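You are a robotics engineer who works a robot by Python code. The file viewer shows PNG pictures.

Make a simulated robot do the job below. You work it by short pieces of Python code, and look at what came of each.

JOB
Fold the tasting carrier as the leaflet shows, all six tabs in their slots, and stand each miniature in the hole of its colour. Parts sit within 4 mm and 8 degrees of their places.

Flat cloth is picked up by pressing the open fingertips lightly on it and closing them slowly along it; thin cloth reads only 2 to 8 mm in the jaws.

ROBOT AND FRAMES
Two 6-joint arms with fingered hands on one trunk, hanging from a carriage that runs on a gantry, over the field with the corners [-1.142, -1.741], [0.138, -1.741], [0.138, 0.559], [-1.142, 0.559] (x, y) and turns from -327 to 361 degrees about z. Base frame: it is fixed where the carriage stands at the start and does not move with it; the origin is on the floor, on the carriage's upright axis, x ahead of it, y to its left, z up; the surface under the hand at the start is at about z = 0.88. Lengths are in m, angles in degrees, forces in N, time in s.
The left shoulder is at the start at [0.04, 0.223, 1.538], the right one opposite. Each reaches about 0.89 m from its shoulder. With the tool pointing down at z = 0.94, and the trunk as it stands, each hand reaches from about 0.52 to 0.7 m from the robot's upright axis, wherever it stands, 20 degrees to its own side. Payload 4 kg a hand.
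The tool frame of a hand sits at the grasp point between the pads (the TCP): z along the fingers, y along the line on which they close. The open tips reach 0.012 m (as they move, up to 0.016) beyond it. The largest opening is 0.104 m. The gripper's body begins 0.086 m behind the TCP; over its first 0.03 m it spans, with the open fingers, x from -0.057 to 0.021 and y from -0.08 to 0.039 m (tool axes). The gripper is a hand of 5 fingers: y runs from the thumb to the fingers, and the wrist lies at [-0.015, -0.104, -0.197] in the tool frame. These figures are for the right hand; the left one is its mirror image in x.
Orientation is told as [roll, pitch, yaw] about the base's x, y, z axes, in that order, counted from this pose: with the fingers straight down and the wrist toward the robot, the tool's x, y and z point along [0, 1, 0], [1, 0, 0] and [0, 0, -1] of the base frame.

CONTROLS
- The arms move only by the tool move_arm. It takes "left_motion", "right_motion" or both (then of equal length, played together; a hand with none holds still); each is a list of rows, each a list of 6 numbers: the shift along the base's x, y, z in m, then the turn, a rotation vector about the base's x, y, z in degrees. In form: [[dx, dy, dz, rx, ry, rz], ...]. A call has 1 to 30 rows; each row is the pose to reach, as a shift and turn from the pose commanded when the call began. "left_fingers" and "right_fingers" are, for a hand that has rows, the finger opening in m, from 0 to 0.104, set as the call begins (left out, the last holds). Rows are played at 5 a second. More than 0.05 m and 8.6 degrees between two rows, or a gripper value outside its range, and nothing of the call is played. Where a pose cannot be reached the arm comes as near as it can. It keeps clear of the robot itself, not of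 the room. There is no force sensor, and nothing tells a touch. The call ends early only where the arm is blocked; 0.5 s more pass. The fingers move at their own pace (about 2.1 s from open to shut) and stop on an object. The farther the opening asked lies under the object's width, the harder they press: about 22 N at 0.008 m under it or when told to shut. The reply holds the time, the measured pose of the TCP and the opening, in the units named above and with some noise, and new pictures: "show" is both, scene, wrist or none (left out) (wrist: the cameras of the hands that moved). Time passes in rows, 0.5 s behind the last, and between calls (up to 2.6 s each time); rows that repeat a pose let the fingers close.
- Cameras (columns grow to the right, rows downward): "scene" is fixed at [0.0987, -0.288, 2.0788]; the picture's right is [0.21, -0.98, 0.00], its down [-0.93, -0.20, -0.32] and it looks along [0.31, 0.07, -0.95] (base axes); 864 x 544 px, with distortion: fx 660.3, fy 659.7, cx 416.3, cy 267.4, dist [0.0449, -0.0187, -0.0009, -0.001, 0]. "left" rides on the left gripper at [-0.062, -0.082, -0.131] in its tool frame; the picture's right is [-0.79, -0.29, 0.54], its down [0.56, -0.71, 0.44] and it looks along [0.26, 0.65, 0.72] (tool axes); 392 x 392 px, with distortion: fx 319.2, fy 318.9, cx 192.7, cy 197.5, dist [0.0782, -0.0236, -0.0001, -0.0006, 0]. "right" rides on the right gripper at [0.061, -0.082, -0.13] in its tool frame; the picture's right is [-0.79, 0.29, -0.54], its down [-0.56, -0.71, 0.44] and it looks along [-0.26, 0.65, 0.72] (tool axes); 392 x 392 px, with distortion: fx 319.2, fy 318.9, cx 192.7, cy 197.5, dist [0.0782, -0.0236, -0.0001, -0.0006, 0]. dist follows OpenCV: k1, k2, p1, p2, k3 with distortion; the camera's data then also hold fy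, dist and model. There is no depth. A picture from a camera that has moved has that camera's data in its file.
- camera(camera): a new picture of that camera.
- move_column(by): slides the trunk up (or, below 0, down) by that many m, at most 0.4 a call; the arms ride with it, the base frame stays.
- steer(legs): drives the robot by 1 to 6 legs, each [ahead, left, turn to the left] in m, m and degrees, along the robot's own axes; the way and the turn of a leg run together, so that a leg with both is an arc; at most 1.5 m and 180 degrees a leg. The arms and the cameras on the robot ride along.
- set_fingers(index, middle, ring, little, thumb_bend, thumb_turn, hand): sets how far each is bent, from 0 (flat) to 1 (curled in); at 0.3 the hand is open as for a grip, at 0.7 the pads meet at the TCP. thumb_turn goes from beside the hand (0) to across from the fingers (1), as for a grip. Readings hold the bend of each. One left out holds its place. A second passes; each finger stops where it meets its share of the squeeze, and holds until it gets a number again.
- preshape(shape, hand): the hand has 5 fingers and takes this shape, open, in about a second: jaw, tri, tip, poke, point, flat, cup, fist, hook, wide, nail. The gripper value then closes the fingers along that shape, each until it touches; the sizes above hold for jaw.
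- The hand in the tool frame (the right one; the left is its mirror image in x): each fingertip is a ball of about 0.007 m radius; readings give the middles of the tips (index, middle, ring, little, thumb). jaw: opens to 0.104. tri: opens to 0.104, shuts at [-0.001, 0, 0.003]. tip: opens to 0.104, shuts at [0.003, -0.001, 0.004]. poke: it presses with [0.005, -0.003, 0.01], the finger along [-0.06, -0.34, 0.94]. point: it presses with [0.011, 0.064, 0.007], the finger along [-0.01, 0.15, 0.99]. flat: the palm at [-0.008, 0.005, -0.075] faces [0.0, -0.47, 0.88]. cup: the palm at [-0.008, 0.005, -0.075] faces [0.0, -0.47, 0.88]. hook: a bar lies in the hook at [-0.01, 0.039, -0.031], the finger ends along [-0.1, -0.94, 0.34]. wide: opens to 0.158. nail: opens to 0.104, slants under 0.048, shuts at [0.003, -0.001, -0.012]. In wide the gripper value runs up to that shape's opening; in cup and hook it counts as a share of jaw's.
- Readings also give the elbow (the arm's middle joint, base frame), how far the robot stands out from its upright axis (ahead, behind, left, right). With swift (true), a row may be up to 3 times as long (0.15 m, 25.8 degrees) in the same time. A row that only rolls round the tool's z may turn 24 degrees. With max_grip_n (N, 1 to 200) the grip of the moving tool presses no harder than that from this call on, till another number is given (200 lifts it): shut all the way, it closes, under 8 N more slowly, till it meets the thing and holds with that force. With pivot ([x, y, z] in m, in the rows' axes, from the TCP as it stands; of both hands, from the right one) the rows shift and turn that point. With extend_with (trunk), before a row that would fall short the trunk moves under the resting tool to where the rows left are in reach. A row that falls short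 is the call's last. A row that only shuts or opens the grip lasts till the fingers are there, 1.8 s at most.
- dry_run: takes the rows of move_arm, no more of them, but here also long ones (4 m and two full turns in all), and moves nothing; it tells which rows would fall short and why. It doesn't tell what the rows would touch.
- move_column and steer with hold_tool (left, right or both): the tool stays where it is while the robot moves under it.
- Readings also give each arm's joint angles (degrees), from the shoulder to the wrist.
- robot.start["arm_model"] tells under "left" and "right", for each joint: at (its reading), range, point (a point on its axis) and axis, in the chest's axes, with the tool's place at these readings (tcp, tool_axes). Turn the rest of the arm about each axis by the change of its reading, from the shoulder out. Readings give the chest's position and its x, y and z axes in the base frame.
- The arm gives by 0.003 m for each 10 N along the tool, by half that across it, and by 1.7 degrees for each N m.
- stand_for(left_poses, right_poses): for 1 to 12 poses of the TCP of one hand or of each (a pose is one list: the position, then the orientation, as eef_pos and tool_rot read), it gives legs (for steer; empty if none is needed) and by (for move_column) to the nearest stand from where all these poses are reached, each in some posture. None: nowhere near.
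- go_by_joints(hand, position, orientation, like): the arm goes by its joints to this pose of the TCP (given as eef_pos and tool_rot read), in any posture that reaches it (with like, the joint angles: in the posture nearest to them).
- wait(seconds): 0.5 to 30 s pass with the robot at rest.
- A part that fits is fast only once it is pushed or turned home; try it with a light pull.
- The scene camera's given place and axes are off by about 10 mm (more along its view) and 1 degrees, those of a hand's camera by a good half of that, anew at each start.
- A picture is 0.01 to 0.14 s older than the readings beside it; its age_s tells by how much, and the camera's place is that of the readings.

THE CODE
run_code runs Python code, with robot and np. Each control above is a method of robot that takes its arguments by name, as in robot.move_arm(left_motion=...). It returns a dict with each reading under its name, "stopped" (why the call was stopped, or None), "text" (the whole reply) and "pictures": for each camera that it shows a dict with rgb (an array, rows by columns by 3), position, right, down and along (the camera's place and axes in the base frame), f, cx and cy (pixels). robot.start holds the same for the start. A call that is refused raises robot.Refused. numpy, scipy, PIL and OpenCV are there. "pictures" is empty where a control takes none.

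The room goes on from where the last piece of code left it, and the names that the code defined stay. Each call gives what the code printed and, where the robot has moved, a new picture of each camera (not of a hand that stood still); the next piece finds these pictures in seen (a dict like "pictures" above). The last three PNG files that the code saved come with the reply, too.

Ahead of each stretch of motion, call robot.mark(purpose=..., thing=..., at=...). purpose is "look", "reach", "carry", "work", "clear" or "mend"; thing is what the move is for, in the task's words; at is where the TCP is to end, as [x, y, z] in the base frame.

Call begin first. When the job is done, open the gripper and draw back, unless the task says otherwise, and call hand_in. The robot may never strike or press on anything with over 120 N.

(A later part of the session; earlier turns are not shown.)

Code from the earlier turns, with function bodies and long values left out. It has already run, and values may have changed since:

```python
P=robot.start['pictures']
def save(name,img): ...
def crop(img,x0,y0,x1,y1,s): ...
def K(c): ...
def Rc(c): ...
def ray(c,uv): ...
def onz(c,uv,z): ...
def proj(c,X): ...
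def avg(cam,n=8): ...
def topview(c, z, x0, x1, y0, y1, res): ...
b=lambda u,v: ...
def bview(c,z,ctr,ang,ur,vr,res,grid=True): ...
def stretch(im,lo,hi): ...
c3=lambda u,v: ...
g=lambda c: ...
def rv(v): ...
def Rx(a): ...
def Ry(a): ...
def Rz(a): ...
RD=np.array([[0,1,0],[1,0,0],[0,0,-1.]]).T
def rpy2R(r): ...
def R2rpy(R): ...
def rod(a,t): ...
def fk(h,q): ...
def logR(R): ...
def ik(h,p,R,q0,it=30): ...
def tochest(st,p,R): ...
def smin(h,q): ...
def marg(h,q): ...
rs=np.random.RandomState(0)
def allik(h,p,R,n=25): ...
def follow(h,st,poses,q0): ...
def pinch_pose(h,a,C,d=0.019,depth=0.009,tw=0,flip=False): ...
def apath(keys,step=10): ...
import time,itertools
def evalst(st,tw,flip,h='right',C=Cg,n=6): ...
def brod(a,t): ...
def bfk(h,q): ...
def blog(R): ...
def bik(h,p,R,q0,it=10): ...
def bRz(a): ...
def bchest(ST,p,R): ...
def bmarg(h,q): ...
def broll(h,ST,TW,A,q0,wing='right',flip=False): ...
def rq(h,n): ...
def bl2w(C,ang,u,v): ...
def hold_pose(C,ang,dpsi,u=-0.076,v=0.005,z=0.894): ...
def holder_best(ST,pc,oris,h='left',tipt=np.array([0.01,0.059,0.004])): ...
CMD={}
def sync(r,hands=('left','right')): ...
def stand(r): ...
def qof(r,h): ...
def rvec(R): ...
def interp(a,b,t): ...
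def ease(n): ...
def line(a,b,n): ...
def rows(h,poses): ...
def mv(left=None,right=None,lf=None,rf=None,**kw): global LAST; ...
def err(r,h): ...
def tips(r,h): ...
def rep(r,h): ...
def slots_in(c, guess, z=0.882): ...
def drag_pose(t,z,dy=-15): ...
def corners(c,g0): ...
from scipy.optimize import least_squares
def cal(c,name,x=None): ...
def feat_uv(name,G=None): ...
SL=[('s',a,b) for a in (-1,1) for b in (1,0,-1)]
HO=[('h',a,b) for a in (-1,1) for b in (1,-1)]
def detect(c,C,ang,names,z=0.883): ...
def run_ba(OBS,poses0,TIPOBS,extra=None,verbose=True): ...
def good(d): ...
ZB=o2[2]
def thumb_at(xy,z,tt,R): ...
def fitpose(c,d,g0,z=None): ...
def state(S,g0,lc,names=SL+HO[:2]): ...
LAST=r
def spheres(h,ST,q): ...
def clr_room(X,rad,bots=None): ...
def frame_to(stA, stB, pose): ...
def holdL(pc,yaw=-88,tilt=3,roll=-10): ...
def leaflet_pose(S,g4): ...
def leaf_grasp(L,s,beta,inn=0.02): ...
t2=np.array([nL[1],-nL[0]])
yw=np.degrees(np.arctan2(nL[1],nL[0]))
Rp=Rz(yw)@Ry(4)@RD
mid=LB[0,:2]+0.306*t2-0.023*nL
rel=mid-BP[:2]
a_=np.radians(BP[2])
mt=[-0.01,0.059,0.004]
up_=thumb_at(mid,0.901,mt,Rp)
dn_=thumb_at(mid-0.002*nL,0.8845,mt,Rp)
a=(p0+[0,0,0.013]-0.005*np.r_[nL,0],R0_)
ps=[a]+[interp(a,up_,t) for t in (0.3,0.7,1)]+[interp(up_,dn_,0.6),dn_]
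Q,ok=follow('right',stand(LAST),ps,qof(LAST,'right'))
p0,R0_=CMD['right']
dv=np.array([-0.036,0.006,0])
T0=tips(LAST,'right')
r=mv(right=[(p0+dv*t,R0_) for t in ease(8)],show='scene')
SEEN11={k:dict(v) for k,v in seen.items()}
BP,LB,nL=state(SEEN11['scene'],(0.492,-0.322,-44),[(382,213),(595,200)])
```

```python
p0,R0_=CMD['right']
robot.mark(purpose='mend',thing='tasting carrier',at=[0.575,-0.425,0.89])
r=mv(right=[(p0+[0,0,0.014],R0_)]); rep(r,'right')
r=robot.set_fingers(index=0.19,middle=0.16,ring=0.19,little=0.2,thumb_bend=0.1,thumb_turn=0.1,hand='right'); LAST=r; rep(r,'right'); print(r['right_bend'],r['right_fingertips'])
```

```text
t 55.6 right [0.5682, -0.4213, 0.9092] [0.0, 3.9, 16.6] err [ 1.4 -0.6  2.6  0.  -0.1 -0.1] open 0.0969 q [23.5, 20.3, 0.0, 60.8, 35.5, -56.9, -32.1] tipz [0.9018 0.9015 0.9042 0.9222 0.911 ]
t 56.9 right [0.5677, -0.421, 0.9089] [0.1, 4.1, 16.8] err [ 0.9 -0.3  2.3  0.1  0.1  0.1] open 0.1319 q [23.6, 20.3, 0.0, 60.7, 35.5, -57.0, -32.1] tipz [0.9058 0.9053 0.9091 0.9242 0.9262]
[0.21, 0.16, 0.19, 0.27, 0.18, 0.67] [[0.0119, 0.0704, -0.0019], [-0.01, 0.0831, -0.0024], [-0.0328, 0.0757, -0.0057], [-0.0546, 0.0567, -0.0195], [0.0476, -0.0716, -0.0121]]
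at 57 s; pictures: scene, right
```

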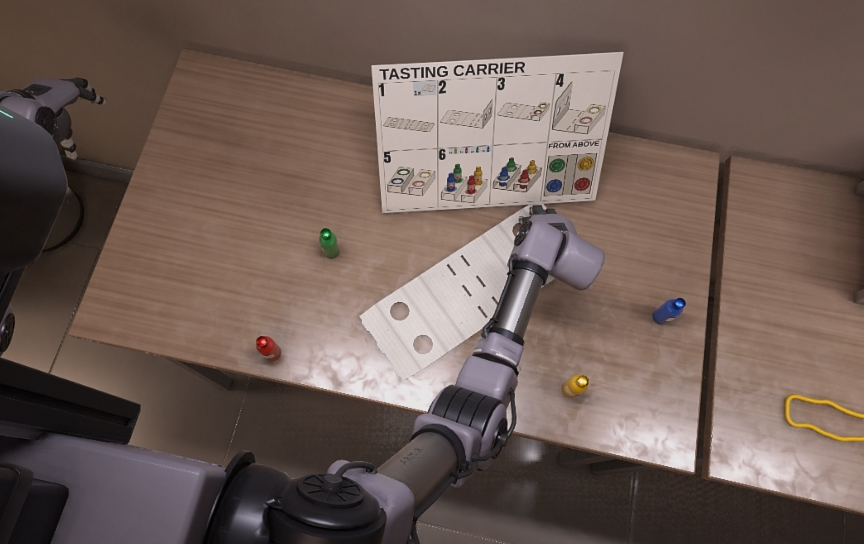

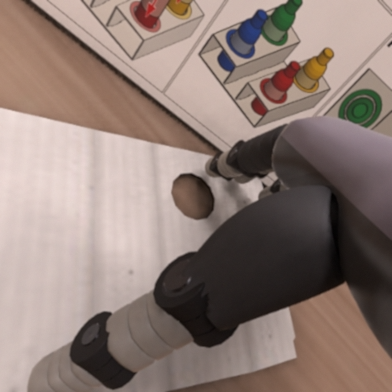

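```python
BP,LB,nL=state(seen['scene'],BP,[(382,213),(595,200)])
t2=np.array([nL[1],-nL[0]]); yw=np.degrees(np.arctan2(nL[1],nL[0]))
Rp=Rz(yw)@Ry(-10)@RD; mid=LB[0,:2]+0.315*t2-0.020*nL; mt=[-0.01,0.083,-0.0024]
up_=thumb_at(mid,0.903,mt,Rp); dn_=thumb_at(mid-0.002*nL,0.8835,mt,Rp)
a=CMD['right']; ps=[interp(a,up_,t) for t in ease(6)]
for k,p in enumerate(ps): p[0][2]+=0.006*np.sin(np.pi*(k+1)/6)
Q,ok=follow('right',stand(LAST),ps+[dn_],qof(LAST,'right')); print(ok,Q[-1].round()); assert ok
robot.mark(purpose='mend',thing='tasting carrier',at=list(map(float,dn_[0])))
r=mv(right=ps); rep(r,'right'); print(r['right_bend'],r['right_fingertips'])
T=tips(r,'right')
if T[4,2]>T[0,2]+0.012:
    r=mv(right=[interp(up_,dn_,0.6),dn_]); rep(r,'right'); print(r['right_bend'],r['right_fingertips'],(tips(r,'right')[:,:2]-LB[0,:2])@nL)
    p0,R0_=CMD['right']; dv=np.array([-0.034,0.006,0]); T0=tips(r,'right')
    robot.mark(purpose='mend',thing='leaflet',at=list(map(float,p0+dv)))
    r=mv(right=[(p0+dv*t,R0_) for t in ease(8)]); rep(r,'right'); print(r['right_bend'],r['right_fingertips'],tips(r,'right')[0]-T0[0])
```

```text
7 [  0.4902  -0.3235 -42.8521] 0.2 leaflet off [ 35. -12.] corner in 7.1 along 309.9 rel ang -30.5
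True [ 27.  23.  43.  61. -39. -58.]
t 58.6 right [0.5871, -0.441, 0.8874] [0.1, -9.9, 16.6] err [-1.4 -0.4  1.2  0.1  0.1 -0. ] open 0.1501 q [24.3, 23.5, 0.0, 51.1, 57.0, -41.5, -50.5] tipz [0.9021 0.9052 0.906  0.9191 0.9427]
[0.21, 0.16, 0.19, 0.22, 0.07, 0.17] [[0.0116, 0.0699, -0.0027], [-0.01, 0.0833, -0.0035], [-0.0328, 0.0757, -0.0057], [-0.0556, 0.0608, -0.0217], [0.1015, -0.054, -0.0654]]
t 59.7 right [0.5881, -0.4434, 0.873] [-0.1, -11.8, 16.7] err [ 1.5 -2.2  6.3  0.4 -1.8  0. ] open 0.156 q [26.0, 23.5, 0.0, 45.3, 63.4, -38.6, -58.5] tipz [0.8956 0.8947 0.8941 0.9068 0.9354]
[0.15, 0.14, 0.19, 0.21, 0.03, 0.1] [[0.0126, 0.0774, -0.0069], [-0.0105, 0.0856, -0.0043], [-0.0328, 0.0757, -0.0057], [-0.0556, 0.0608, -0.0217], [0.1037, -0.0496, -0.0743]] [-0.0282 -0.0196 -0.0296 -0.0474 -0.1663]
t 61.8 right [0.5572, -0.434, 0.8725] [0.0, -10.9, 16.5] err [ 4.6  1.2  5.8  0.3 -0.9 -0.2] open 0.1536 q [16.4, 24.1, 0.0, 58.9, 58.2, -39.1, -48.4] tipz [0.8914 0.8917 0.8924 0.9067 0.9361]
[0.2, 0.15, 0.19, 0.21, 0.03, 0.1] [[0.0132, 0.0736, -0.0051], [-0.0099, 0.0841, -0.0034], [-0.0328, 0.0757, -0.0057], [-0.0561, 0.0605, -0.0232], [0.1037, -0.0496, -0.0743]] [-0.0339  0.0089 -0.0041]
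at 62 s; pictures: scene, right
```

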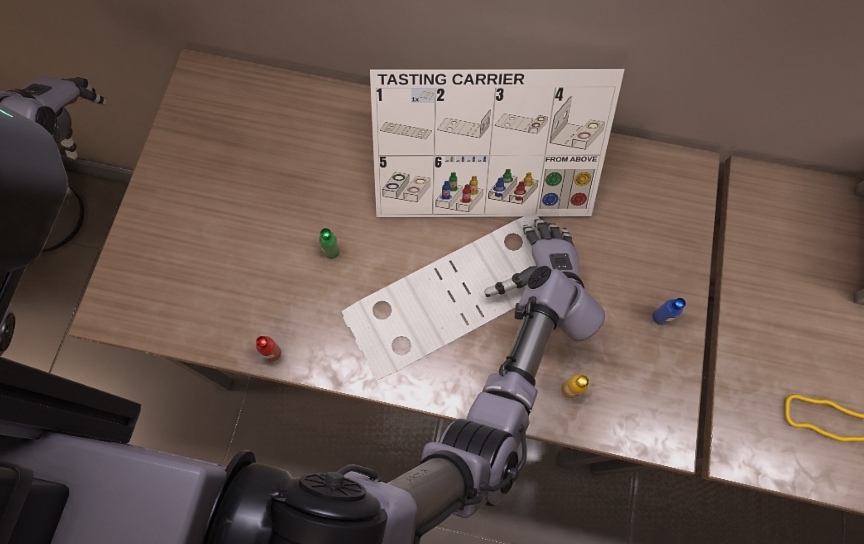

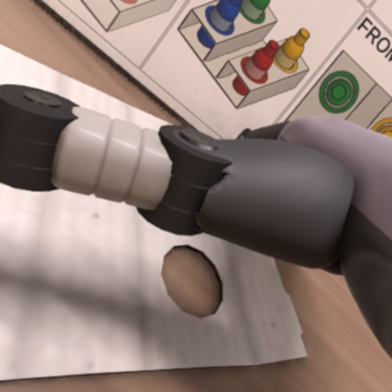

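```python
SEEN12={k:dict(v) for k,v in seen.items()}; r12=LAST
BP,LB,nL=state(SEEN12['scene'],(0.474,-0.298,-48.5),[(377,217),(592,216)])
T=tips(r12,'right'); a_=np.radians(BP[2]); print([(((t[:2]-BP[:2])@[np.cos(a_),np.sin(a_)]).round(3),((t[:2]-BP[:2])@[-np.sin(a_),np.cos(a_)]).round(3)) for t in T],(T[:,:2]-LB[0,:2])@nL)
LN=leaflet_pose(SEEN12['scene'],[(377,217),(592,216),(370,69),(624,69)]); print(LN[0])
save('a.png',crop(SEEN12['scene']['rgb'],490,195,600,275,10))
# edge profile of the blank's right end in hand pictures: is the end panel off the table?
for nm,c,bp in (('b.png',SEEN12['right'],BP),('c.png',SEEN11['right'],(0.4902,-0.322,-43.41))):
    save(nm,bview(cal(c,'right'),ZB,bp[:2],bp[2],(0.04,0.24),(-0.09,0.09),0.0002))
```

```text
8 [  0.4714  -0.2985 -48.7258] 0.2 leaflet off [12. -5.] corner in 7.0 along 309.6 rel ang -28.1
[(np.float64(0.176), np.float64(0.045)), (np.float64(0.202), np.float64(0.045)), (np.float64(0.219), np.float64(0.028)), (np.float64(0.232), np.float64(0.002)), (np.float64(0.038), np.float64(-0.038))] [-0.0328 -0.0208 -0.0282 -0.045  -0.1719]
[ 0.635  -0.3155  0.883  13.1555 30.2184  0.4226  0.3025]
at 62 s; pictures: a.png, b.png, c.png
```

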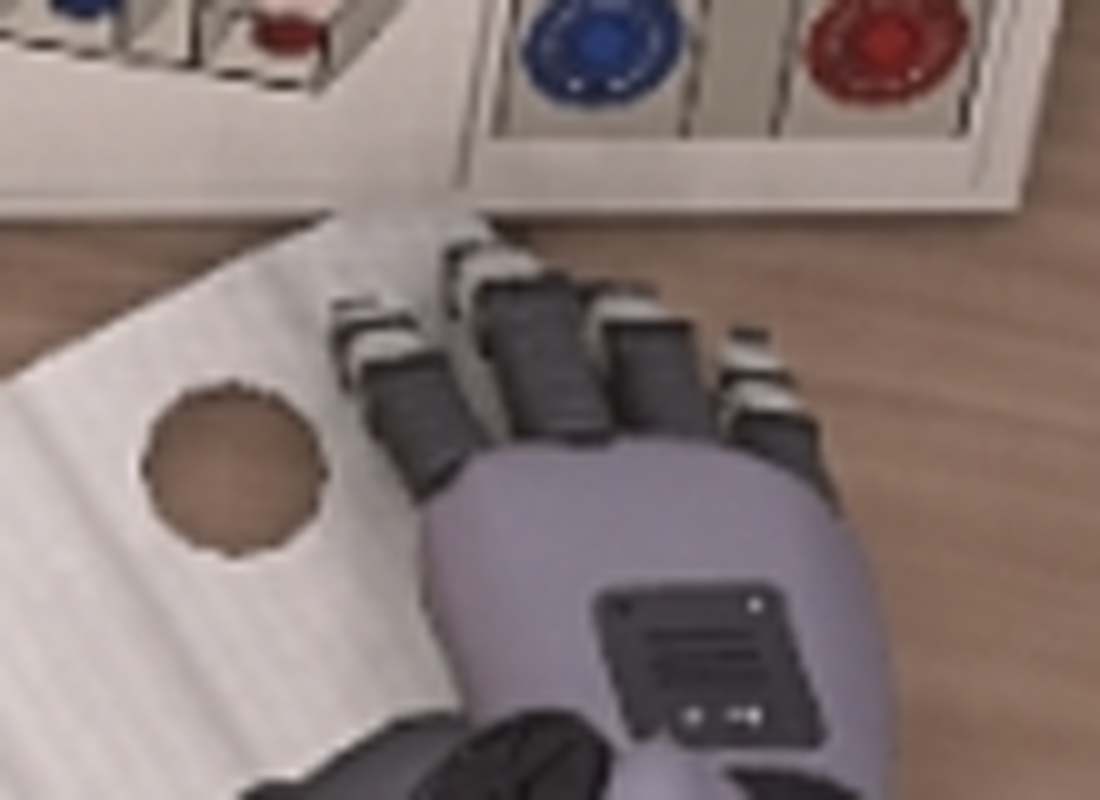

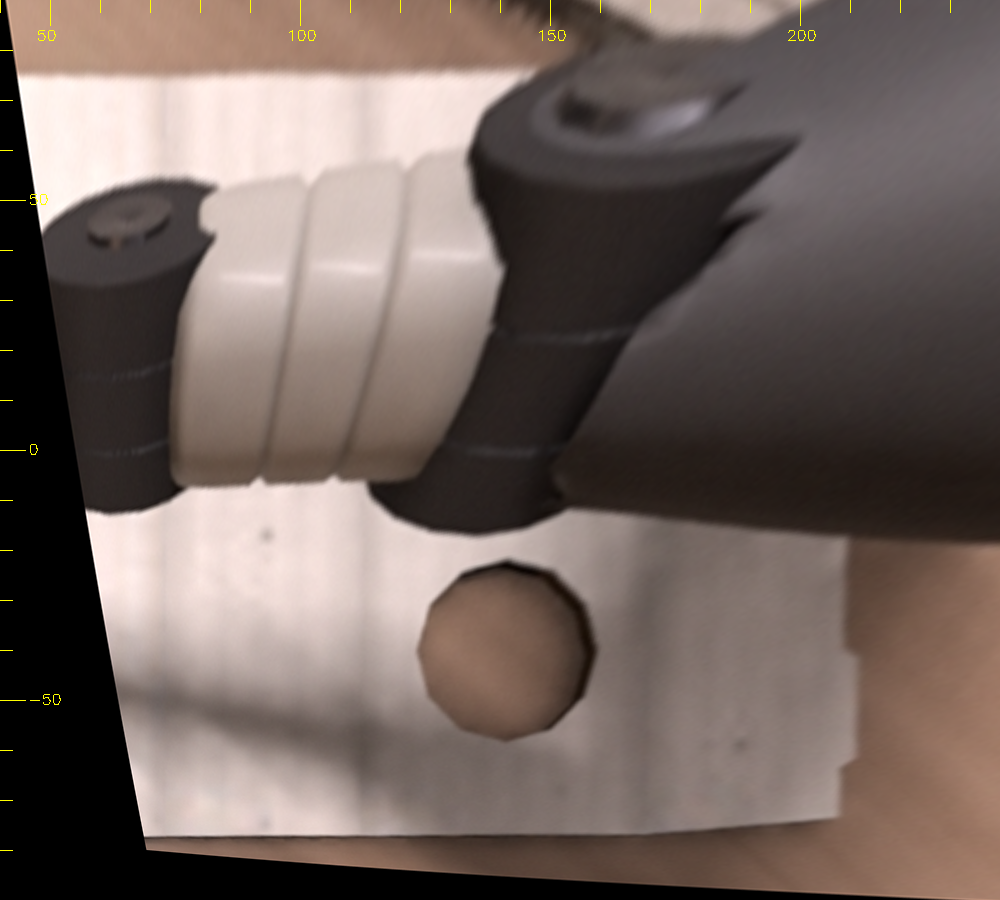

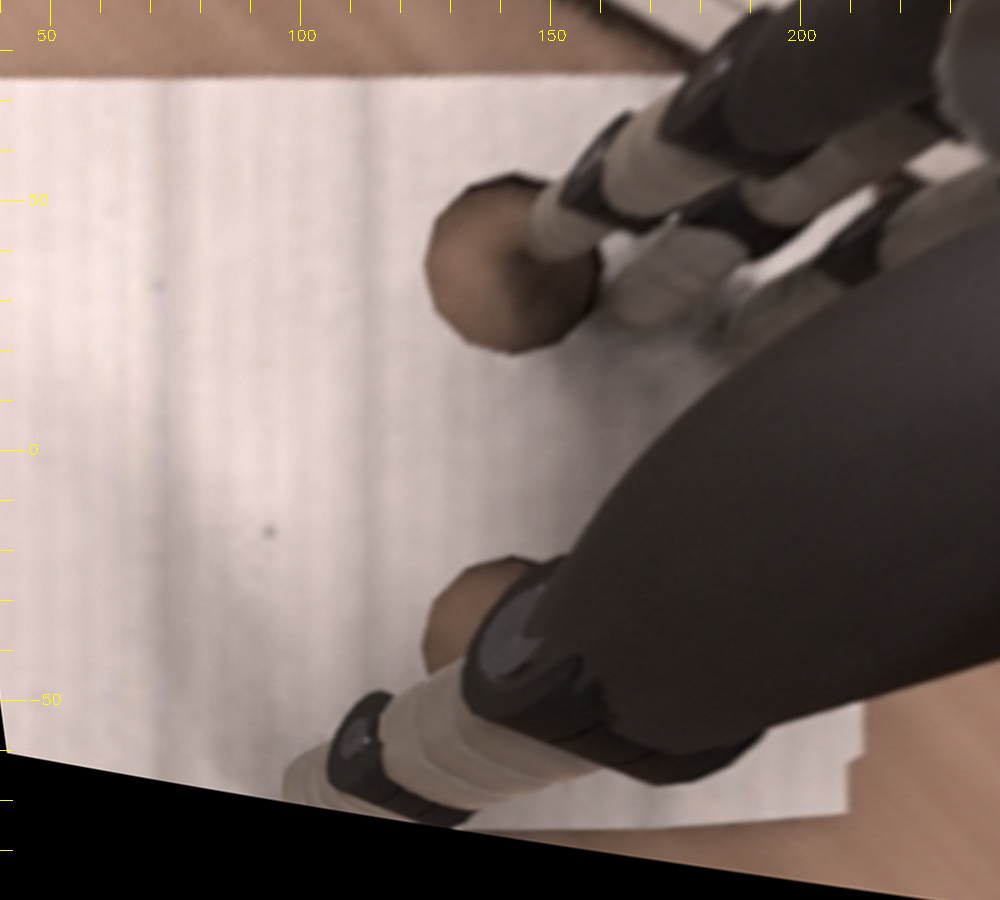

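```python
Pq,tL,nLn,upL=LN[1]
n=8000; ST=np.c_[rs.uniform(-0.02,0.12,n),rs.uniform(-0.42,-0.1,n),np.full(n,1.465),rs.uniform(-30,15,n)]
pr=(np.array(r12['right_eef_pos']),rpy2R(r12['right_tool_rot']))
q,ok,Jw,Pp=bik('right',*bchest(ST,*pr),np.tile(qof(r12,'right'),(n,1)),14); mr=np.where(ok,np.minimum(bmarg('right',q),np.linalg.svd(Jw,compute_uv=False)[:,-1]*300),-1); qr=q
for s_ in (0.17,0.23):
  pc=Pq[0]+tL*0.300+upL*s_
  for yaw,tilt in itertools.product((-45,-30,-15),(10,25)):
    R=Rz(yaw)@Ry(-tilt)@RD; p=pc-R@np.array([0.01,0.09,-0.003])
    q,ok,Jw,Pp=bik('left',*bchest(ST,p,R),np.tile([45,0,50,20,-50,-20.],(n,1)),14)
    m=np.where(ok,np.minimum(bmarg('left',q),np.linalg.svd(Jw,compute_uv=False)[:,-1]*300),-1)
    sc_=np.minimum(m,mr); i=np.argmax(sc_); print(s_,yaw,tilt,pc.round(3),ST[i].round(2),round(m[i]),q[i].round(),'|',round(mr[i]),qr[i].round())
```

```text
0.17 -45 10 [ 0.738 -0.382  1.03 ] [  0.01  -0.12   1.46 -27.46] 5 [ 32. -12.  64.   1. -51. -16.] | 5 [ 41. -12.  26.  35. -34. -63.]
0.17 -45 25 [ 0.738 -0.382  1.03 ] [ -0.01  -0.16   1.46 -20.98] 5 [ 29. -12.  60.  20. -33. -35.] | 5 [ 31. -12.  43.  26. -36. -51.]
0.17 -30 10 [ 0.738 -0.382  1.03 ] [ -0.02  -0.17   1.46 -24.3 ] 1 [ 31. -16.  62. -15. -47.   2.] | 1 [ 38. -16.  30.  27. -31. -54.]
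0.17 -30 25 [ 0.738 -0.382  1.03 ] [ -0.02  -0.17   1.46 -23.39] 2 [ 27. -15.  56. -19. -22.   5.] | 3 [ 39. -14.  29.  29. -30. -55.]
0.17 -15 10 [ 0.738 -0.382  1.03 ] [  0.11  -0.42   1.46 -20.13] 7 [ -2. -10. 109. -12. -60.   2.] | -1 [ -8. -17.  87. -13. -44. -53.]
0.17 -15 25 [ 0.738 -0.382  1.03 ] [ -0.01  -0.16   1.46 -27.66] 0 [ 25. -17.  49. -70. -26.  63.] | 1 [ 45. -16.  16.  36. -27. -64.]
0.23 -45 10 [ 0.768 -0.375  1.082] [ -0.    -0.14   1.46 -23.49] 5 [ 40. -12.  60.   4. -55. -19.] | 6 [ 36. -11.  36.  31. -35. -56.]
0.23 -45 25 [ 0.768 -0.375  1.082] [ -0.01  -0.14   1.46 -22.13] 6 [ 34. -11.  61.  17. -37. -30.] | 6 [ 35. -11.  37.  30. -35. -55.]
0.23 -30 10 [ 0.768 -0.375  1.082] [ -0.02  -0.17   1.46 -23.39] 2 [ 38. -15.  61. -12. -52.   1.] | 3 [ 39. -14.  29.  29. -30. -55.]
0.23 -30 25 [ 0.768 -0.375  1.082] [ -0.02  -0.17   1.46 -23.39] 3 [ 30. -14.  61. -13. -30.   0.] | 3 [ 39. -14.  29.  29. -30. -55.]
0.23 -15 10 [ 0.768 -0.375  1.082] [  0.11  -0.42   1.46 -20.13] 10 [  4.  -7. 112. -10. -69.   2.] | -1 [ -8. -17.  87. -13. -44. -53.]
0.23 -15 25 [ 0.768 -0.375  1.082] [ -0.    -0.16   1.46 -28.02] 0 [ 27. -17.  58. -53. -32.  44.] | 0 [ 42. -17.  23.  31. -29. -60.]
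at 62 s; pictures: none, as the robot has not moved
```

```python
stP=(0.01,-0.115,1.465,-20)
fn=nLn*np.cos(np.radians(30.2))-np.array([0,0,1])*np.sin(np.radians(30.2))   # into the leaflet's face
Rl=Rz(-52)@Ry(-22)@RD; pc=Pq[0]+tL*0.255+upL*0.235
lt=np.array([0.0551,0.0549,-0.0182]); touch=(pc-0.008*fn-Rl@lt,Rl); pre=(touch[0]-0.015*nLn,Rl)
l0=frame_to(stand(r12),stP,(np.array(r12['left_eef_pos']),rpy2R(r12['left_tool_rot'])))
def bez(pts,t):
    pts=[np.array(p,float) for p in pts]
    while len(pts)>1: pts=[a+(b-a)*t for a,b in zip(pts[:-1],pts[1:])]
    return pts[0]
def curve(a,b,ctrl,n,rp=1.0): return [(bez([a[0]]+ctrl+[b[0]],t),interp(a,b,min(1,t*rp))[1]) for t in ease(n)]
def lpath(l0): return curve(l0,pre,[[0.56,0.06,1.08],[0.60,-0.25,1.12]],16)
ps=lpath(l0); Q,ok=follow('left',stP,ps+[touch,(touch[0]+0.02*nLn,Rl)],qof(r12,'left')); print(ok); 
qr,ok=ik('right',*tochest(stP,*pr),qof(r12,'right')); print(qr.round(),ok)
X,rad=spheres('left',np.tile(stP,(len(Q),1)),Q); XR,radR=spheres('right',np.array([stP]),qr[None])
def clr_leaf(X,rad,L):
    Pq,t,n,up=L[1]; f=np.cross(up,t); d=X-Pq[0]; a=d@t; s=d@up
    return (np.sqrt((d@f)**2+np.maximum(np.maximum(-a,a-0.422),0)**2+np.maximum(s-0.303,0)**2)-rad).min(-1)
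TT=np.array([p+np.array(r12['left_fingertips'])@R.T for p,R in ps])
print(np.c_[Q[:16].round(),clr_leaf(X,rad,LN)[:16].round(3),clr_leaf(TT,0.008,LN).round(3),clr_room(X,rad)[:16].round(3),(np.linalg.norm(X[:,:,None]-XR[0][None,None],axis=-1)-rad[:,None]-radR).min((1,2))[:16].round(3)]); print(Q[-1].round(),touch[0])
```

```text
False
[ 29.  -7.  49.  31. -41. -53.] True
Traceback (most recent call last):
  File "code49", line 20, in <module>
    print(np.c_[Q[:16].round(),clr_leaf(X,rad,LN)[:16].round(3),clr_leaf(TT,0.008,LN).round(3),clr_room(X,rad)[:16].round(3),(np.linalg.norm(X[:,:,None]-XR[0][None,None],axis=-1)-rad[:,None]-radR).min((1,2))[:16].round(3)]); print(Q[-1].round(),touch[0])
          ~~~~~^^^^^^^^^^^^^^^^^^^^^^^^^^^^^^^^^^^^^^^^^^^^^^^^^^^^^^^^^^^^^^^^^^^^^^^^^^^^^^^^^^^^^^^^^^^^^^^^^^^^^^^^^^^^^^^^^^^^^^^^^^^^^^^^^^^^^^^^^^^^^^^^^^^^^^^^^^^^^^^^^^^^^^^^^^^^^^^^^^^^^^^^^^^^^^^^^^^^^^^^^^^^^^^
ValueError: all the input array dimensions except for the concatenation axis must match exactly, but along dimension 0, the array at index 0 has size 11 and the array at index 2 has size 16
at 62 s; pictures: none, as the robot has not moved
```

```python
print(Q.round())
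def tryL(yaw,tilt,al,ctrl,rp,st):
    global pre,touch
    Rl=Rz(yaw)@Ry(-tilt)@RD; pc=Pq[0]+tL*al+upL*0.235
    touch=(pc-0.008*fn-Rl@lt,Rl); pre=(touch[0]-0.015*nLn,Rl)
    l0=frame_to(stand(r12),st,(np.array(r12['left_eef_pos']),rpy2R(r12['left_tool_rot'])))
    ps=curve(l0,pre,ctrl,16,rp); Q,ok=follow('left',st,ps+[touch,(touch[0]+0.02*nLn,Rl)],qof(r12,'left'))
    if not ok: return None
    X,rad=spheres('left',np.tile(st,(len(Q),1)),Q); qr,_=ik('right',*tochest(st,*pr),qof(r12,'right')); XR,radR=spheres('right',np.array([st]),qr[None])
    TT=np.array([p+np.array(r12['left_fingertips'])@R.T for p,R in ps])
    print(yaw,tilt,al,'j2min',Q[:,1].min().round(),Q[-1].round(),'leaf',clr_leaf(X,rad,LN)[:16].min().round(3),clr_leaf(TT,0.008,LN)[:-2].min().round(3),'room',clr_room(X,rad).min().round(3),'arm',(np.linalg.norm(X[:,:,None]-XR[0][None,None],axis=-1)-rad[:,None]-radR).min().round(3),'smin',round(min(smin('left',q) for q in Q),3),'R j2',qr[1].round())
    return ps
for yaw,tilt,al in itertools.product((-55,-70),(20,32),(0.255,0.22)):
    tryL(yaw,tilt,al,[[0.58,0.07,1.07],[0.62,-0.17,1.11]],1.35,(0.01,-0.125,1.465,-21))
```

```text
[[ 18.  22.  84.  24. -65.  -4.]
 [ 15.  22.  91.  24. -67.  -2.]
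 [ 12.  22.  97.  24. -68.  -2.]
 [  9.  20. 102.  24. -70.  -1.]
 [  8.  17. 107.  22. -72.  -3.]
 [  9.  12. 109.  19. -74.  -5.]
 [ 10.   5. 110.  15. -75.  -9.]
 [ 12.  -2. 109.  12. -75. -14.]
 [ 14.  -9. 106.   8. -73. -18.]
 [ 17. -13. 101.   6. -70. -22.]
 [ 19. -17.  95.   5. -66. -24.]]
-55 20 0.255 j2min -15.0 [ 38. -12.  61.  22. -50. -38.] leaf 0.048 0.007 room 0.107 arm 0.14 smin 0.094 R j2 -8.0
-55 20 0.22 j2min -13.0 [ 33.  -9.  69.  24. -54. -38.] leaf 0.048 0.008 room 0.107 arm 0.166 smin 0.103 R j2 -8.0
-55 32 0.255 j2min -13.0 [ 34. -10.  62.  38. -39. -50.] leaf 0.045 0.011 room 0.106 arm 0.136 smin 0.072 R j2 -8.0
-55 32 0.22 j2min -10.0 [ 29.  -7.  70.  39. -43. -49.] leaf 0.045 0.011 room 0.106 arm 0.164 smin 0.08 R j2 -8.0
-70 20 0.255 j2min -8.0 [ 44.  -5.  53.  41. -59. -56.] leaf 0.039 0.005 room 0.121 arm 0.184 smin 0.07 R j2 -8.0
-70 20 0.22 j2min -5.0 [ 39.  -2.  63.  42. -64. -54.] leaf 0.039 0.008 room 0.121 arm 0.201 smin 0.085 R j2 -8.0
-70 32 0.255 j2min -5.0 [ 42.  -2.  51.  59. -52. -69.] leaf 0.034 0.01 room 0.118 arm 0.179 smin 0.056 R j2 -8.0
-70 32 0.22 j2min -2.0 [ 36.   1.  60.  59. -56. -66.] leaf 0.034 0.013 room 0.119 arm 0.198 smin 0.069 R j2 -8.0
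at 62 s; pictures: none, as the robot has not moved
```

```python
def stand(r):
    ax=np.array(r['chest axes']); return (r['chest position'][0],r['chest position'][1],r['chest position'][2],np.degrees(np.arctan2(ax[0][1],ax[0][0])))
def leg(a,b):
    th=b[3]-a[3]; d=Rz(-a[3]-th/2)@np.array([b[0]-a[0],b[1]-a[1],0]); s=np.sinc(th/360); return [float(d[0]/s),float(d[1]/s),float(th)]
stP=(0.01,-0.125,1.465,-21)
tryL(-66,28,0.255,[[0.58,0.07,1.07],[0.62,-0.17,1.11]],1.35,stP)
robot.mark(purpose='mend',thing='leaflet',at=list(map(float,touch[0])))
r=robot.steer(legs=[leg(stand(r12),stP)],hold_tool='right'); LAST=r; print(r['text']); print(stand(r)); rep(r,'right')
sync(r,('left',))
if not r['stopped']:
    ps=curve(CMD['left'],pre,[[0.58,0.07,1.07],[0.62,-0.17,1.11]],17,1.3)
    Q,ok=follow('left',stand(r),ps,qof(r,'left')); print(ok,Q[:,1].min())
    d=robot.dry_run(left_motion=rows('left',ps)); print(d['text'])
    if ok and 'fall short' not in d['text']:
        r=mv(left=ps); rep(r,'left'); rep(r,'right')
```

```text
-66 28 0.255 j2min -8.0 [ 39.  -5.  57.  47. -51. -59.] leaf 0.039 0.01 room 0.114 arm 0.177 smin 0.07 R j2 -8.0
time: 66.0
left_eef_pos: [0.7165, 0.0553, 1.0036]
left_tool_rot: [-0.1, 0.0, -21.3]
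left_opening: 0.1034
left_shape: jaw
left_bend: [0.3, 0.3, 0.3, 0.3, 0.3, 0.98]
left_fingertips: [[-0.0112, 0.0585, 0.0033], [0.0108, 0.0586, 0.0039], [0.0312, 0.0584, 0.0006], [0.0551, 0.0549, -0.0182], [0.0003, -0.058, 0.0021]]
left_joint angles: [21.2, 20.8, 0.0, 78.7, 22.4, -63.7, -4.5]
left_elbow: [0.308, 0.1297, 1.1728]
right_eef_pos: [0.5533, -0.4367, 0.8731]
right_tool_rot: [0.2, -11.2, 16.3]
right_opening: 0.1532
right_shape: fingers
right_bend: [0.19, 0.16, 0.19, 0.21, 0.03, 0.1]
right_fingertips: [[0.0123, 0.0718, -0.0033], [-0.0101, 0.0822, -0.0025], [-0.0328, 0.0757, -0.0057], [-0.0561, 0.0605, -0.0232], [0.1037, -0.0496, -0.0743]]
right_joint angles: [28.7, -8.1, 0.0, 48.2, 30.7, -40.4, -53.4]
right_elbow: [0.1612, -0.3696, 1.1845]
trunk travel left (down, up): [-0.638, 0.162]
robot x, y, heading: [0.0071, -0.1217, -21.6]
stands out: [0.711, 0.094, 0.487, 0.286]
chest position: [0.0092, -0.1233, 1.4644]
chest axes: [[0.9309, -0.3654, 0.0006], [0.3654, 0.9309, 0.0001], [-0.0006, 0.0002, 1.0]]
(0.0092, -0.1233, 1.4644, np.float64(-21.4311672762332))
t 66.0 right [0.5533, -0.4367, 0.8731] [0.2, -11.2, 16.3] err [ 0.7 -1.5  6.4  0.5 -1.1 -0.3] open 0.1532 q [28.7, -8.1, 0.0, 48.2, 30.7, -40.4, -53.4] tipz [0.8903 0.8915 0.8933 0.9074 0.9367]
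True -7.7988279558854705
every row is in reach
left fingertips at the last pose, as now bent (base frame): [[0.683, -0.374, 1.073], [0.702, -0.367, 1.073], [0.721, -0.357, 1.077], [0.738, -0.336, 1.091], [0.651, -0.275, 1.019]]
t 70.0 left [0.6708, -0.3194, 1.0482] [0.2, -27.9, -66.1] err [-1.4  2.6 -0.   0.2 -0.1 -0. ] open 0.1034 q [32.2, -7.8, 0.0, 68.1, 41.3, -53.8, -54.0] tipz [1.0726 1.0722 1.0751 1.0901 1.0192]
t 70.0 right [0.5529, -0.4379, 0.8732] [0.1, -11.5, 16.3] err [ 0.3 -2.7  6.5  0.5 -1.4 -0.3] open 0.1544 q [28.5, -8.1, 0.0, 48.5, 31.0, -40.4, -53.6] tipz [0.8929 0.8923 0.8938 0.9079 0.9363]
at 70 s; pictures: scene, right, left
```

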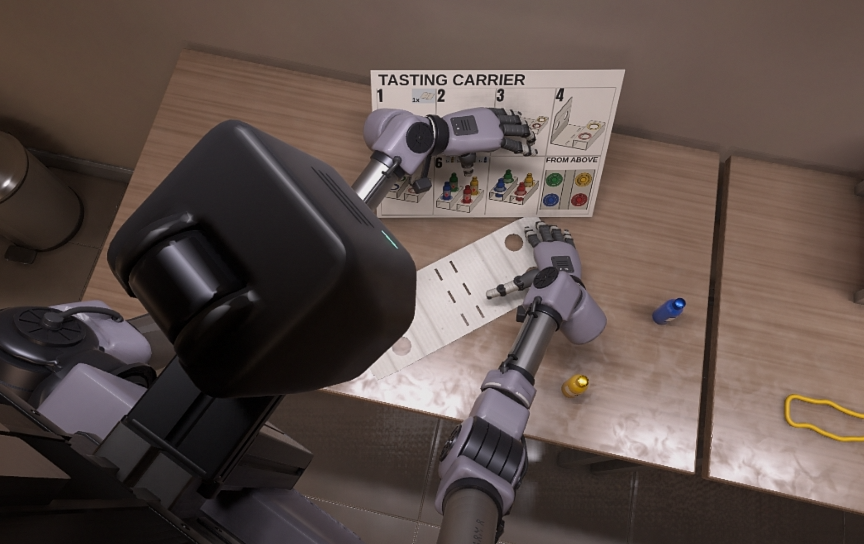

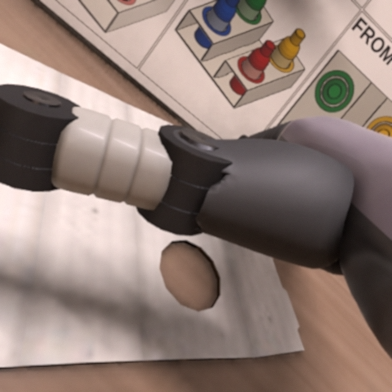

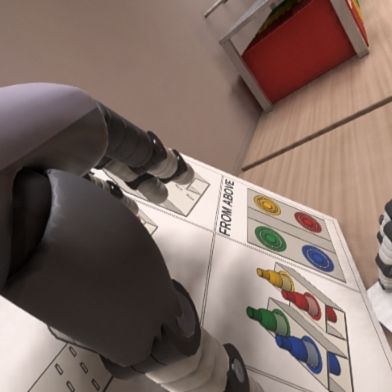

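```python
SEEN13={k:dict(v) for k,v in seen.items()}
p0,R0_=CMD['left']; PL0=CMD['left']
robot.mark(purpose='mend',thing='leaflet',at=list(map(float,p0+0.029*nLn)))
r=mv(left=[(p0+0.029*t*nLn,R0_) for t in ease(6)],show='both'); rep(r,'left'); rep(r,'right'); print(r['left_fingertips'],r['right_fingertips'])
V14=r
save('a.png',np.hstack([crop(c['rgb'],490,190,610,260,6) for c in (SEEN13['scene'],r['pictures']['scene'])]))
save('b.png',np.hstack([crop(c['rgb'],312,230,392,350,8) for c in (SEEN13['left'],r['pictures']['left'])]))
```

```text
t 71.7 left [0.7004, -0.3154, 1.0499] [0.4, -27.9, -66.3] err [-0.   0.   1.7  0.2 -0.3 -0.1] open 0.1034 q [37.8, -5.4, 0.0, 59.6, 45.6, -52.0, -57.3] tipz [1.0743 1.0739 1.0769 1.092  1.0209]
t 71.7 right [0.5524, -0.437, 0.8709] [0.1, -11.4, 16.3] err [-0.2 -1.8  4.2  0.5 -1.3 -0.3] open 0.1543 q [28.6, -8.1, 0.0, 48.3, 30.9, -40.4, -53.5] tipz [0.8904 0.8926 0.8914 0.9055 0.9341]
[[-0.0112, 0.0585, 0.0033], [0.0108, 0.0586, 0.0039], [0.0312, 0.0584, 0.0006], [0.0551, 0.0549, -0.0182], [0.0003, -0.058, 0.0021]] [[0.0134, 0.0739, -0.005], [-0.0101, 0.0863, -0.0048], [-0.0328, 0.0757, -0.0057], [-0.0561, 0.0605, -0.0232], [0.1037, -0.0496, -0.0743]]
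at 72 s; pictures: scene, left, a.png, b.png
```

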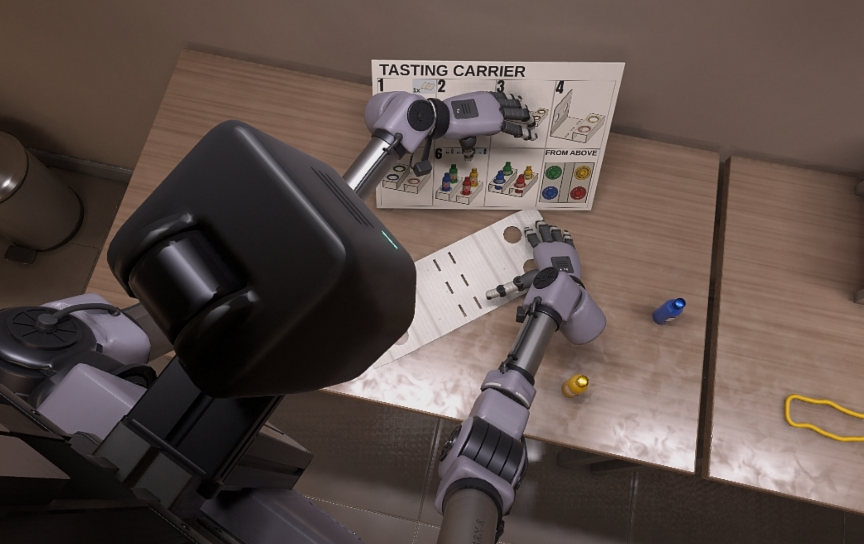

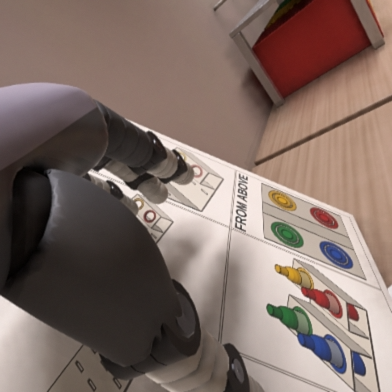

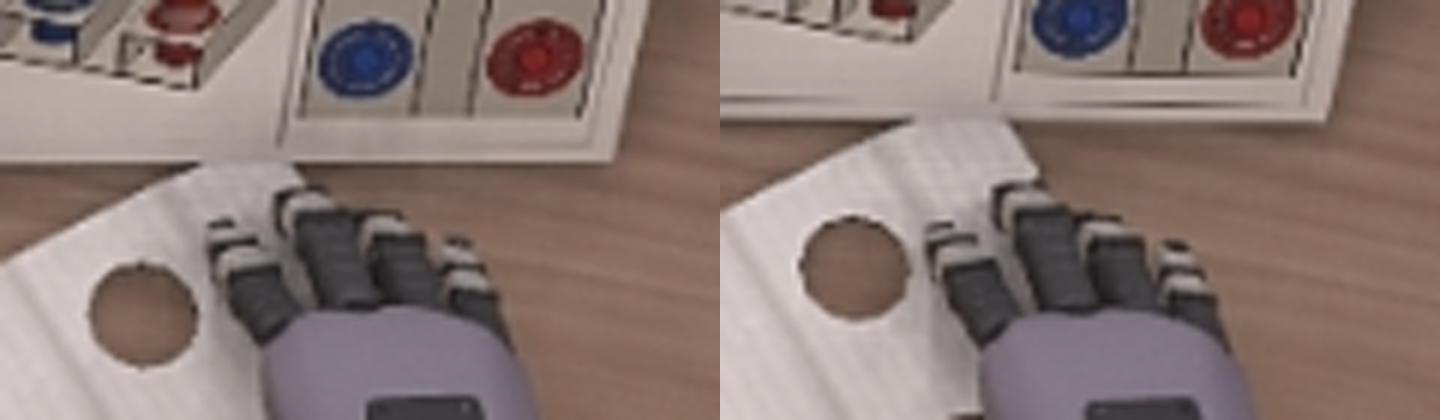

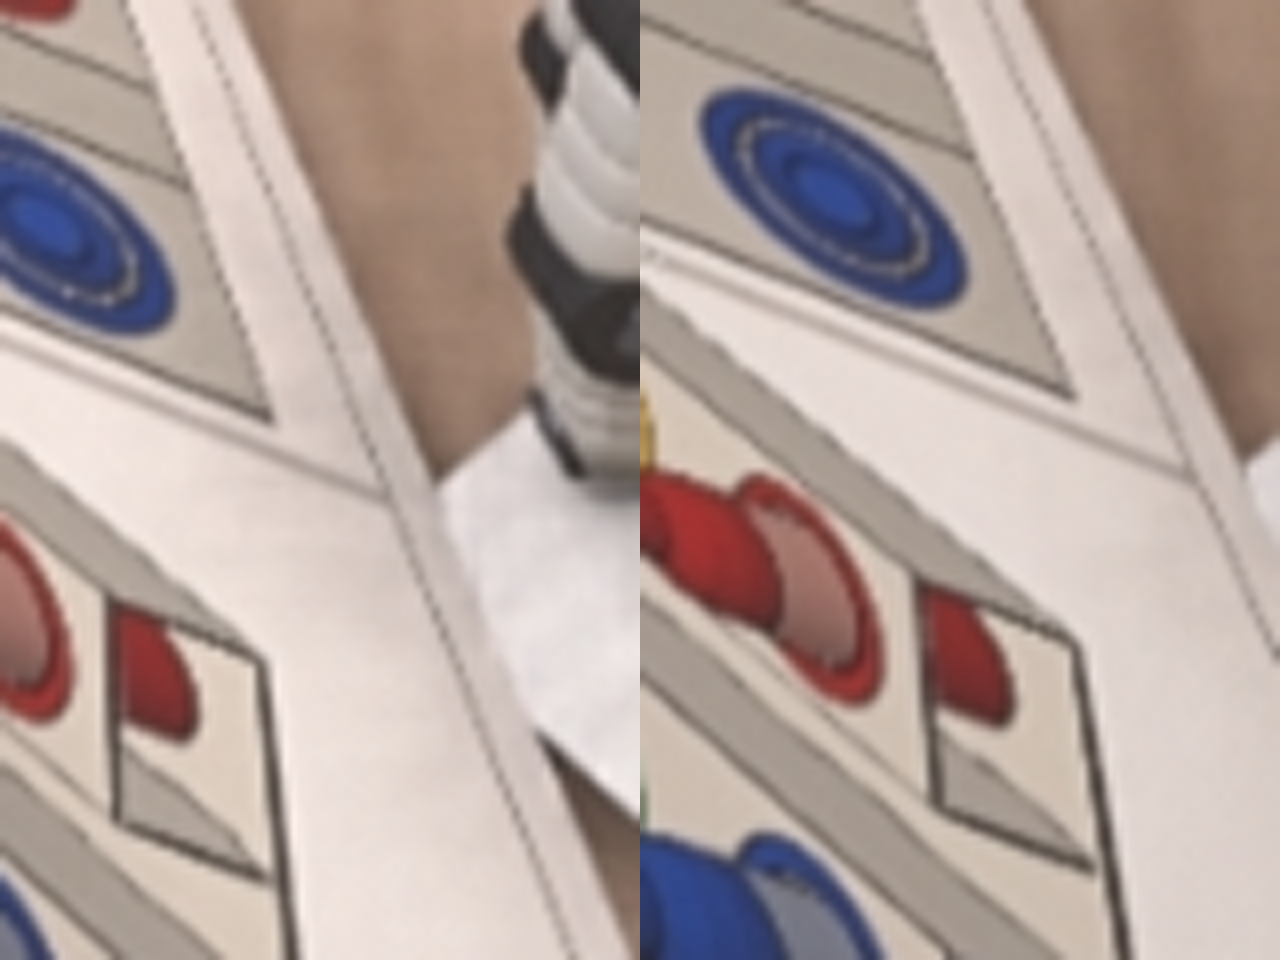

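```python
S14=V14['pictures']['scene']
def leaflet_pose2(S,g4):
    c=cal(S,'scene'); uv=corners(S,g4)
    def pts(x):
        R=Rz(x[3])@Rx(x[5])@Ry(x[4]); t=R@[0,-1,0]; up=R@[0,0,1]; b=np.array(x[:3])
        return np.array([b-t*.2112,b+t*.2112,b-t*.2112+up*.3029,b+t*.2112+up*.3029])
    s=least_squares(lambda x:(proj(c,pts(x))-uv).ravel(),[0.65,-0.32,0.883,15,28,0],x_scale=[.001]*3+[.3,.3,.3]); return s.x.round(4),np.abs(s.fun).max().round(2)
print(leaflet_pose2(P['scene'],[(373,218),(589,224),(369,70),(624,78)]))
print(leaflet_pose2(SEEN12['scene'],[(377,217),(592,216),(370,69),(624,69)]))
print(leaflet_pose2(SEEN13['scene'],[(377,217),(592,216),(371,70),(625,69)]))
print(leaflet_pose2(S14,[(376,208),(591,210),(372,59),(625,62)]))
fs=[SL[0],SL[1],SL[2],SL[3],SL[4],HO[2]]
state(SEEN13['scene'],(0.4714,-0.2985,-48.7),[(377,217),(592,216)],fs)
BP,LB,nL=state(S14,(0.488,-0.291,-49.5),[(376,208),(591,210)],fs)
save('a.png',crop(S14['rgb'],500,195,570,245,16))
```

```text
(array([ 0.6234, -0.31  ,  0.8826, 10.9955, 30.2162, -0.0464]), np.float64(0.13))
(array([ 0.6351, -0.3154,  0.8828, 13.128 , 30.0899, -0.0441]), np.float64(0.09))
(array([ 0.6339, -0.317 ,  0.8823, 13.0798, 30.3426, -0.0846]), np.float64(0.18))
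(array([ 0.6503, -0.3118,  0.8827, 12.1947, 30.0686, -0.0164]), np.float64(0.12))
6 [  0.4706  -0.2992 -48.8646] 0.4 leaflet off [10. -7.] corner in 7.6 along 308.8 rel ang -28.0
5 [  0.4874  -0.2916 -49.8116] 0.2 leaflet off [27. -2.] corner in 7.2 along 309.4 rel ang -27.9
at 72 s; pictures: a.png
```

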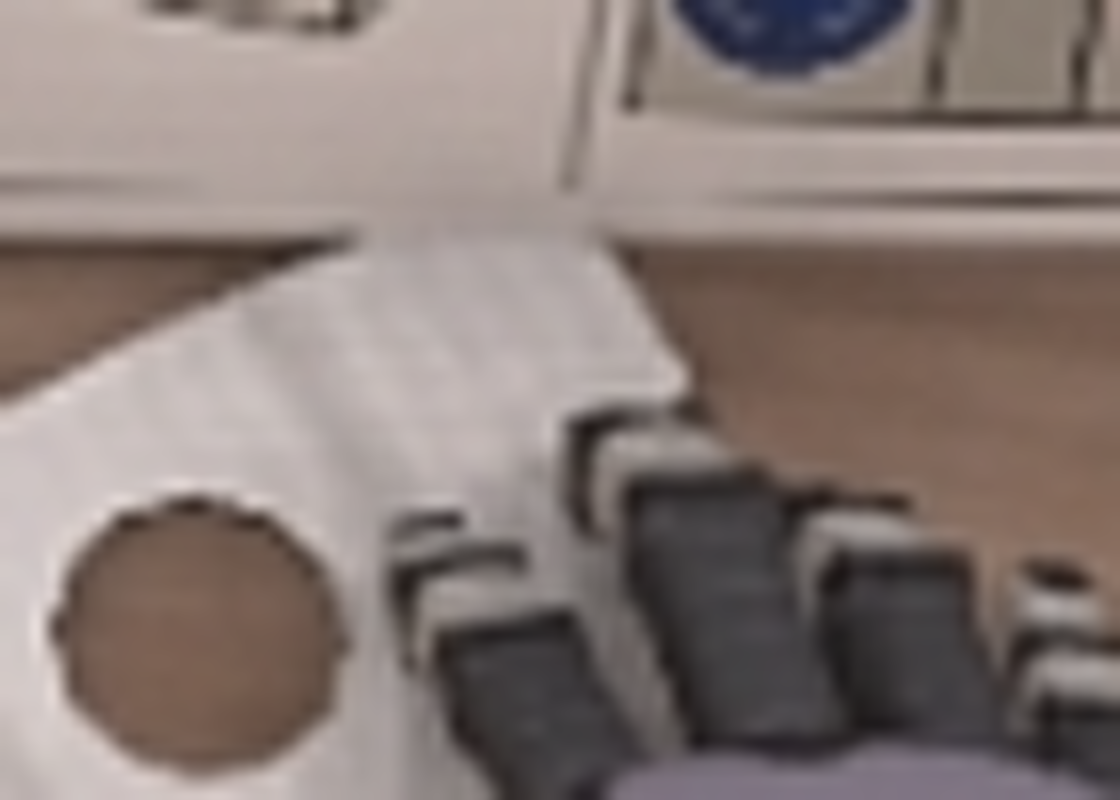

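```python
pr0,Rr=CMD['right']; pl0,Rl=CMD['left']; dv=np.array([-0.043,-0.002,0])
psr=[(pr0+dv*t+[0,0,-0.001],Rr) for t in ease(9)]
psl=[(pl0+np.array([-0.040,0.002,0.027])*min(1,t*1.25+0.08),Rl) for t in ease(9)]
for h,ps in (('right',psr),('left',psl)):
    Q,ok=follow(h,stand(LAST),ps,qof(LAST,h)); print(h,ok,Q[-1].round())
robot.mark(purpose='mend',thing='leaflet',at=list(map(float,psr[-1][0])))
r=mv(left=psl,right=psr,show='scene'); rep(r,'right'); rep(r,'left'); S15=r['pictures']['scene']
save('a.png',crop(S15['rgb'],360,40,640,280,4))
```

```text
right True [ 20.  -8.  61.  28. -46. -51.]
left True [ 30.  -8.  76.  38. -59. -49.]
t 74.0 right [0.5093, -0.4399, 0.8713] [0.3, -11.5, 16.3] err [-0.3 -2.7  5.6  0.7 -1.4 -0.3] open 0.1543 q [18.9, -7.1, 0.0, 63.2, 29.7, -45.7, -51.7] tipz [0.891  0.89   0.8918 0.9058 0.9348]
t 74.0 left [0.659, -0.3124, 1.0763] [0.3, -28.0, -65.9] err [-1.4  1.   1.1  0.1 -0.2  0.2] open 0.1034 q [29.7, -8.6, 0.0, 76.9, 37.8, -58.7, -49.3] tipz [1.1008 1.1004 1.1033 1.1184 1.0472]
at 74 s; pictures: scene, right, left, a.png
```

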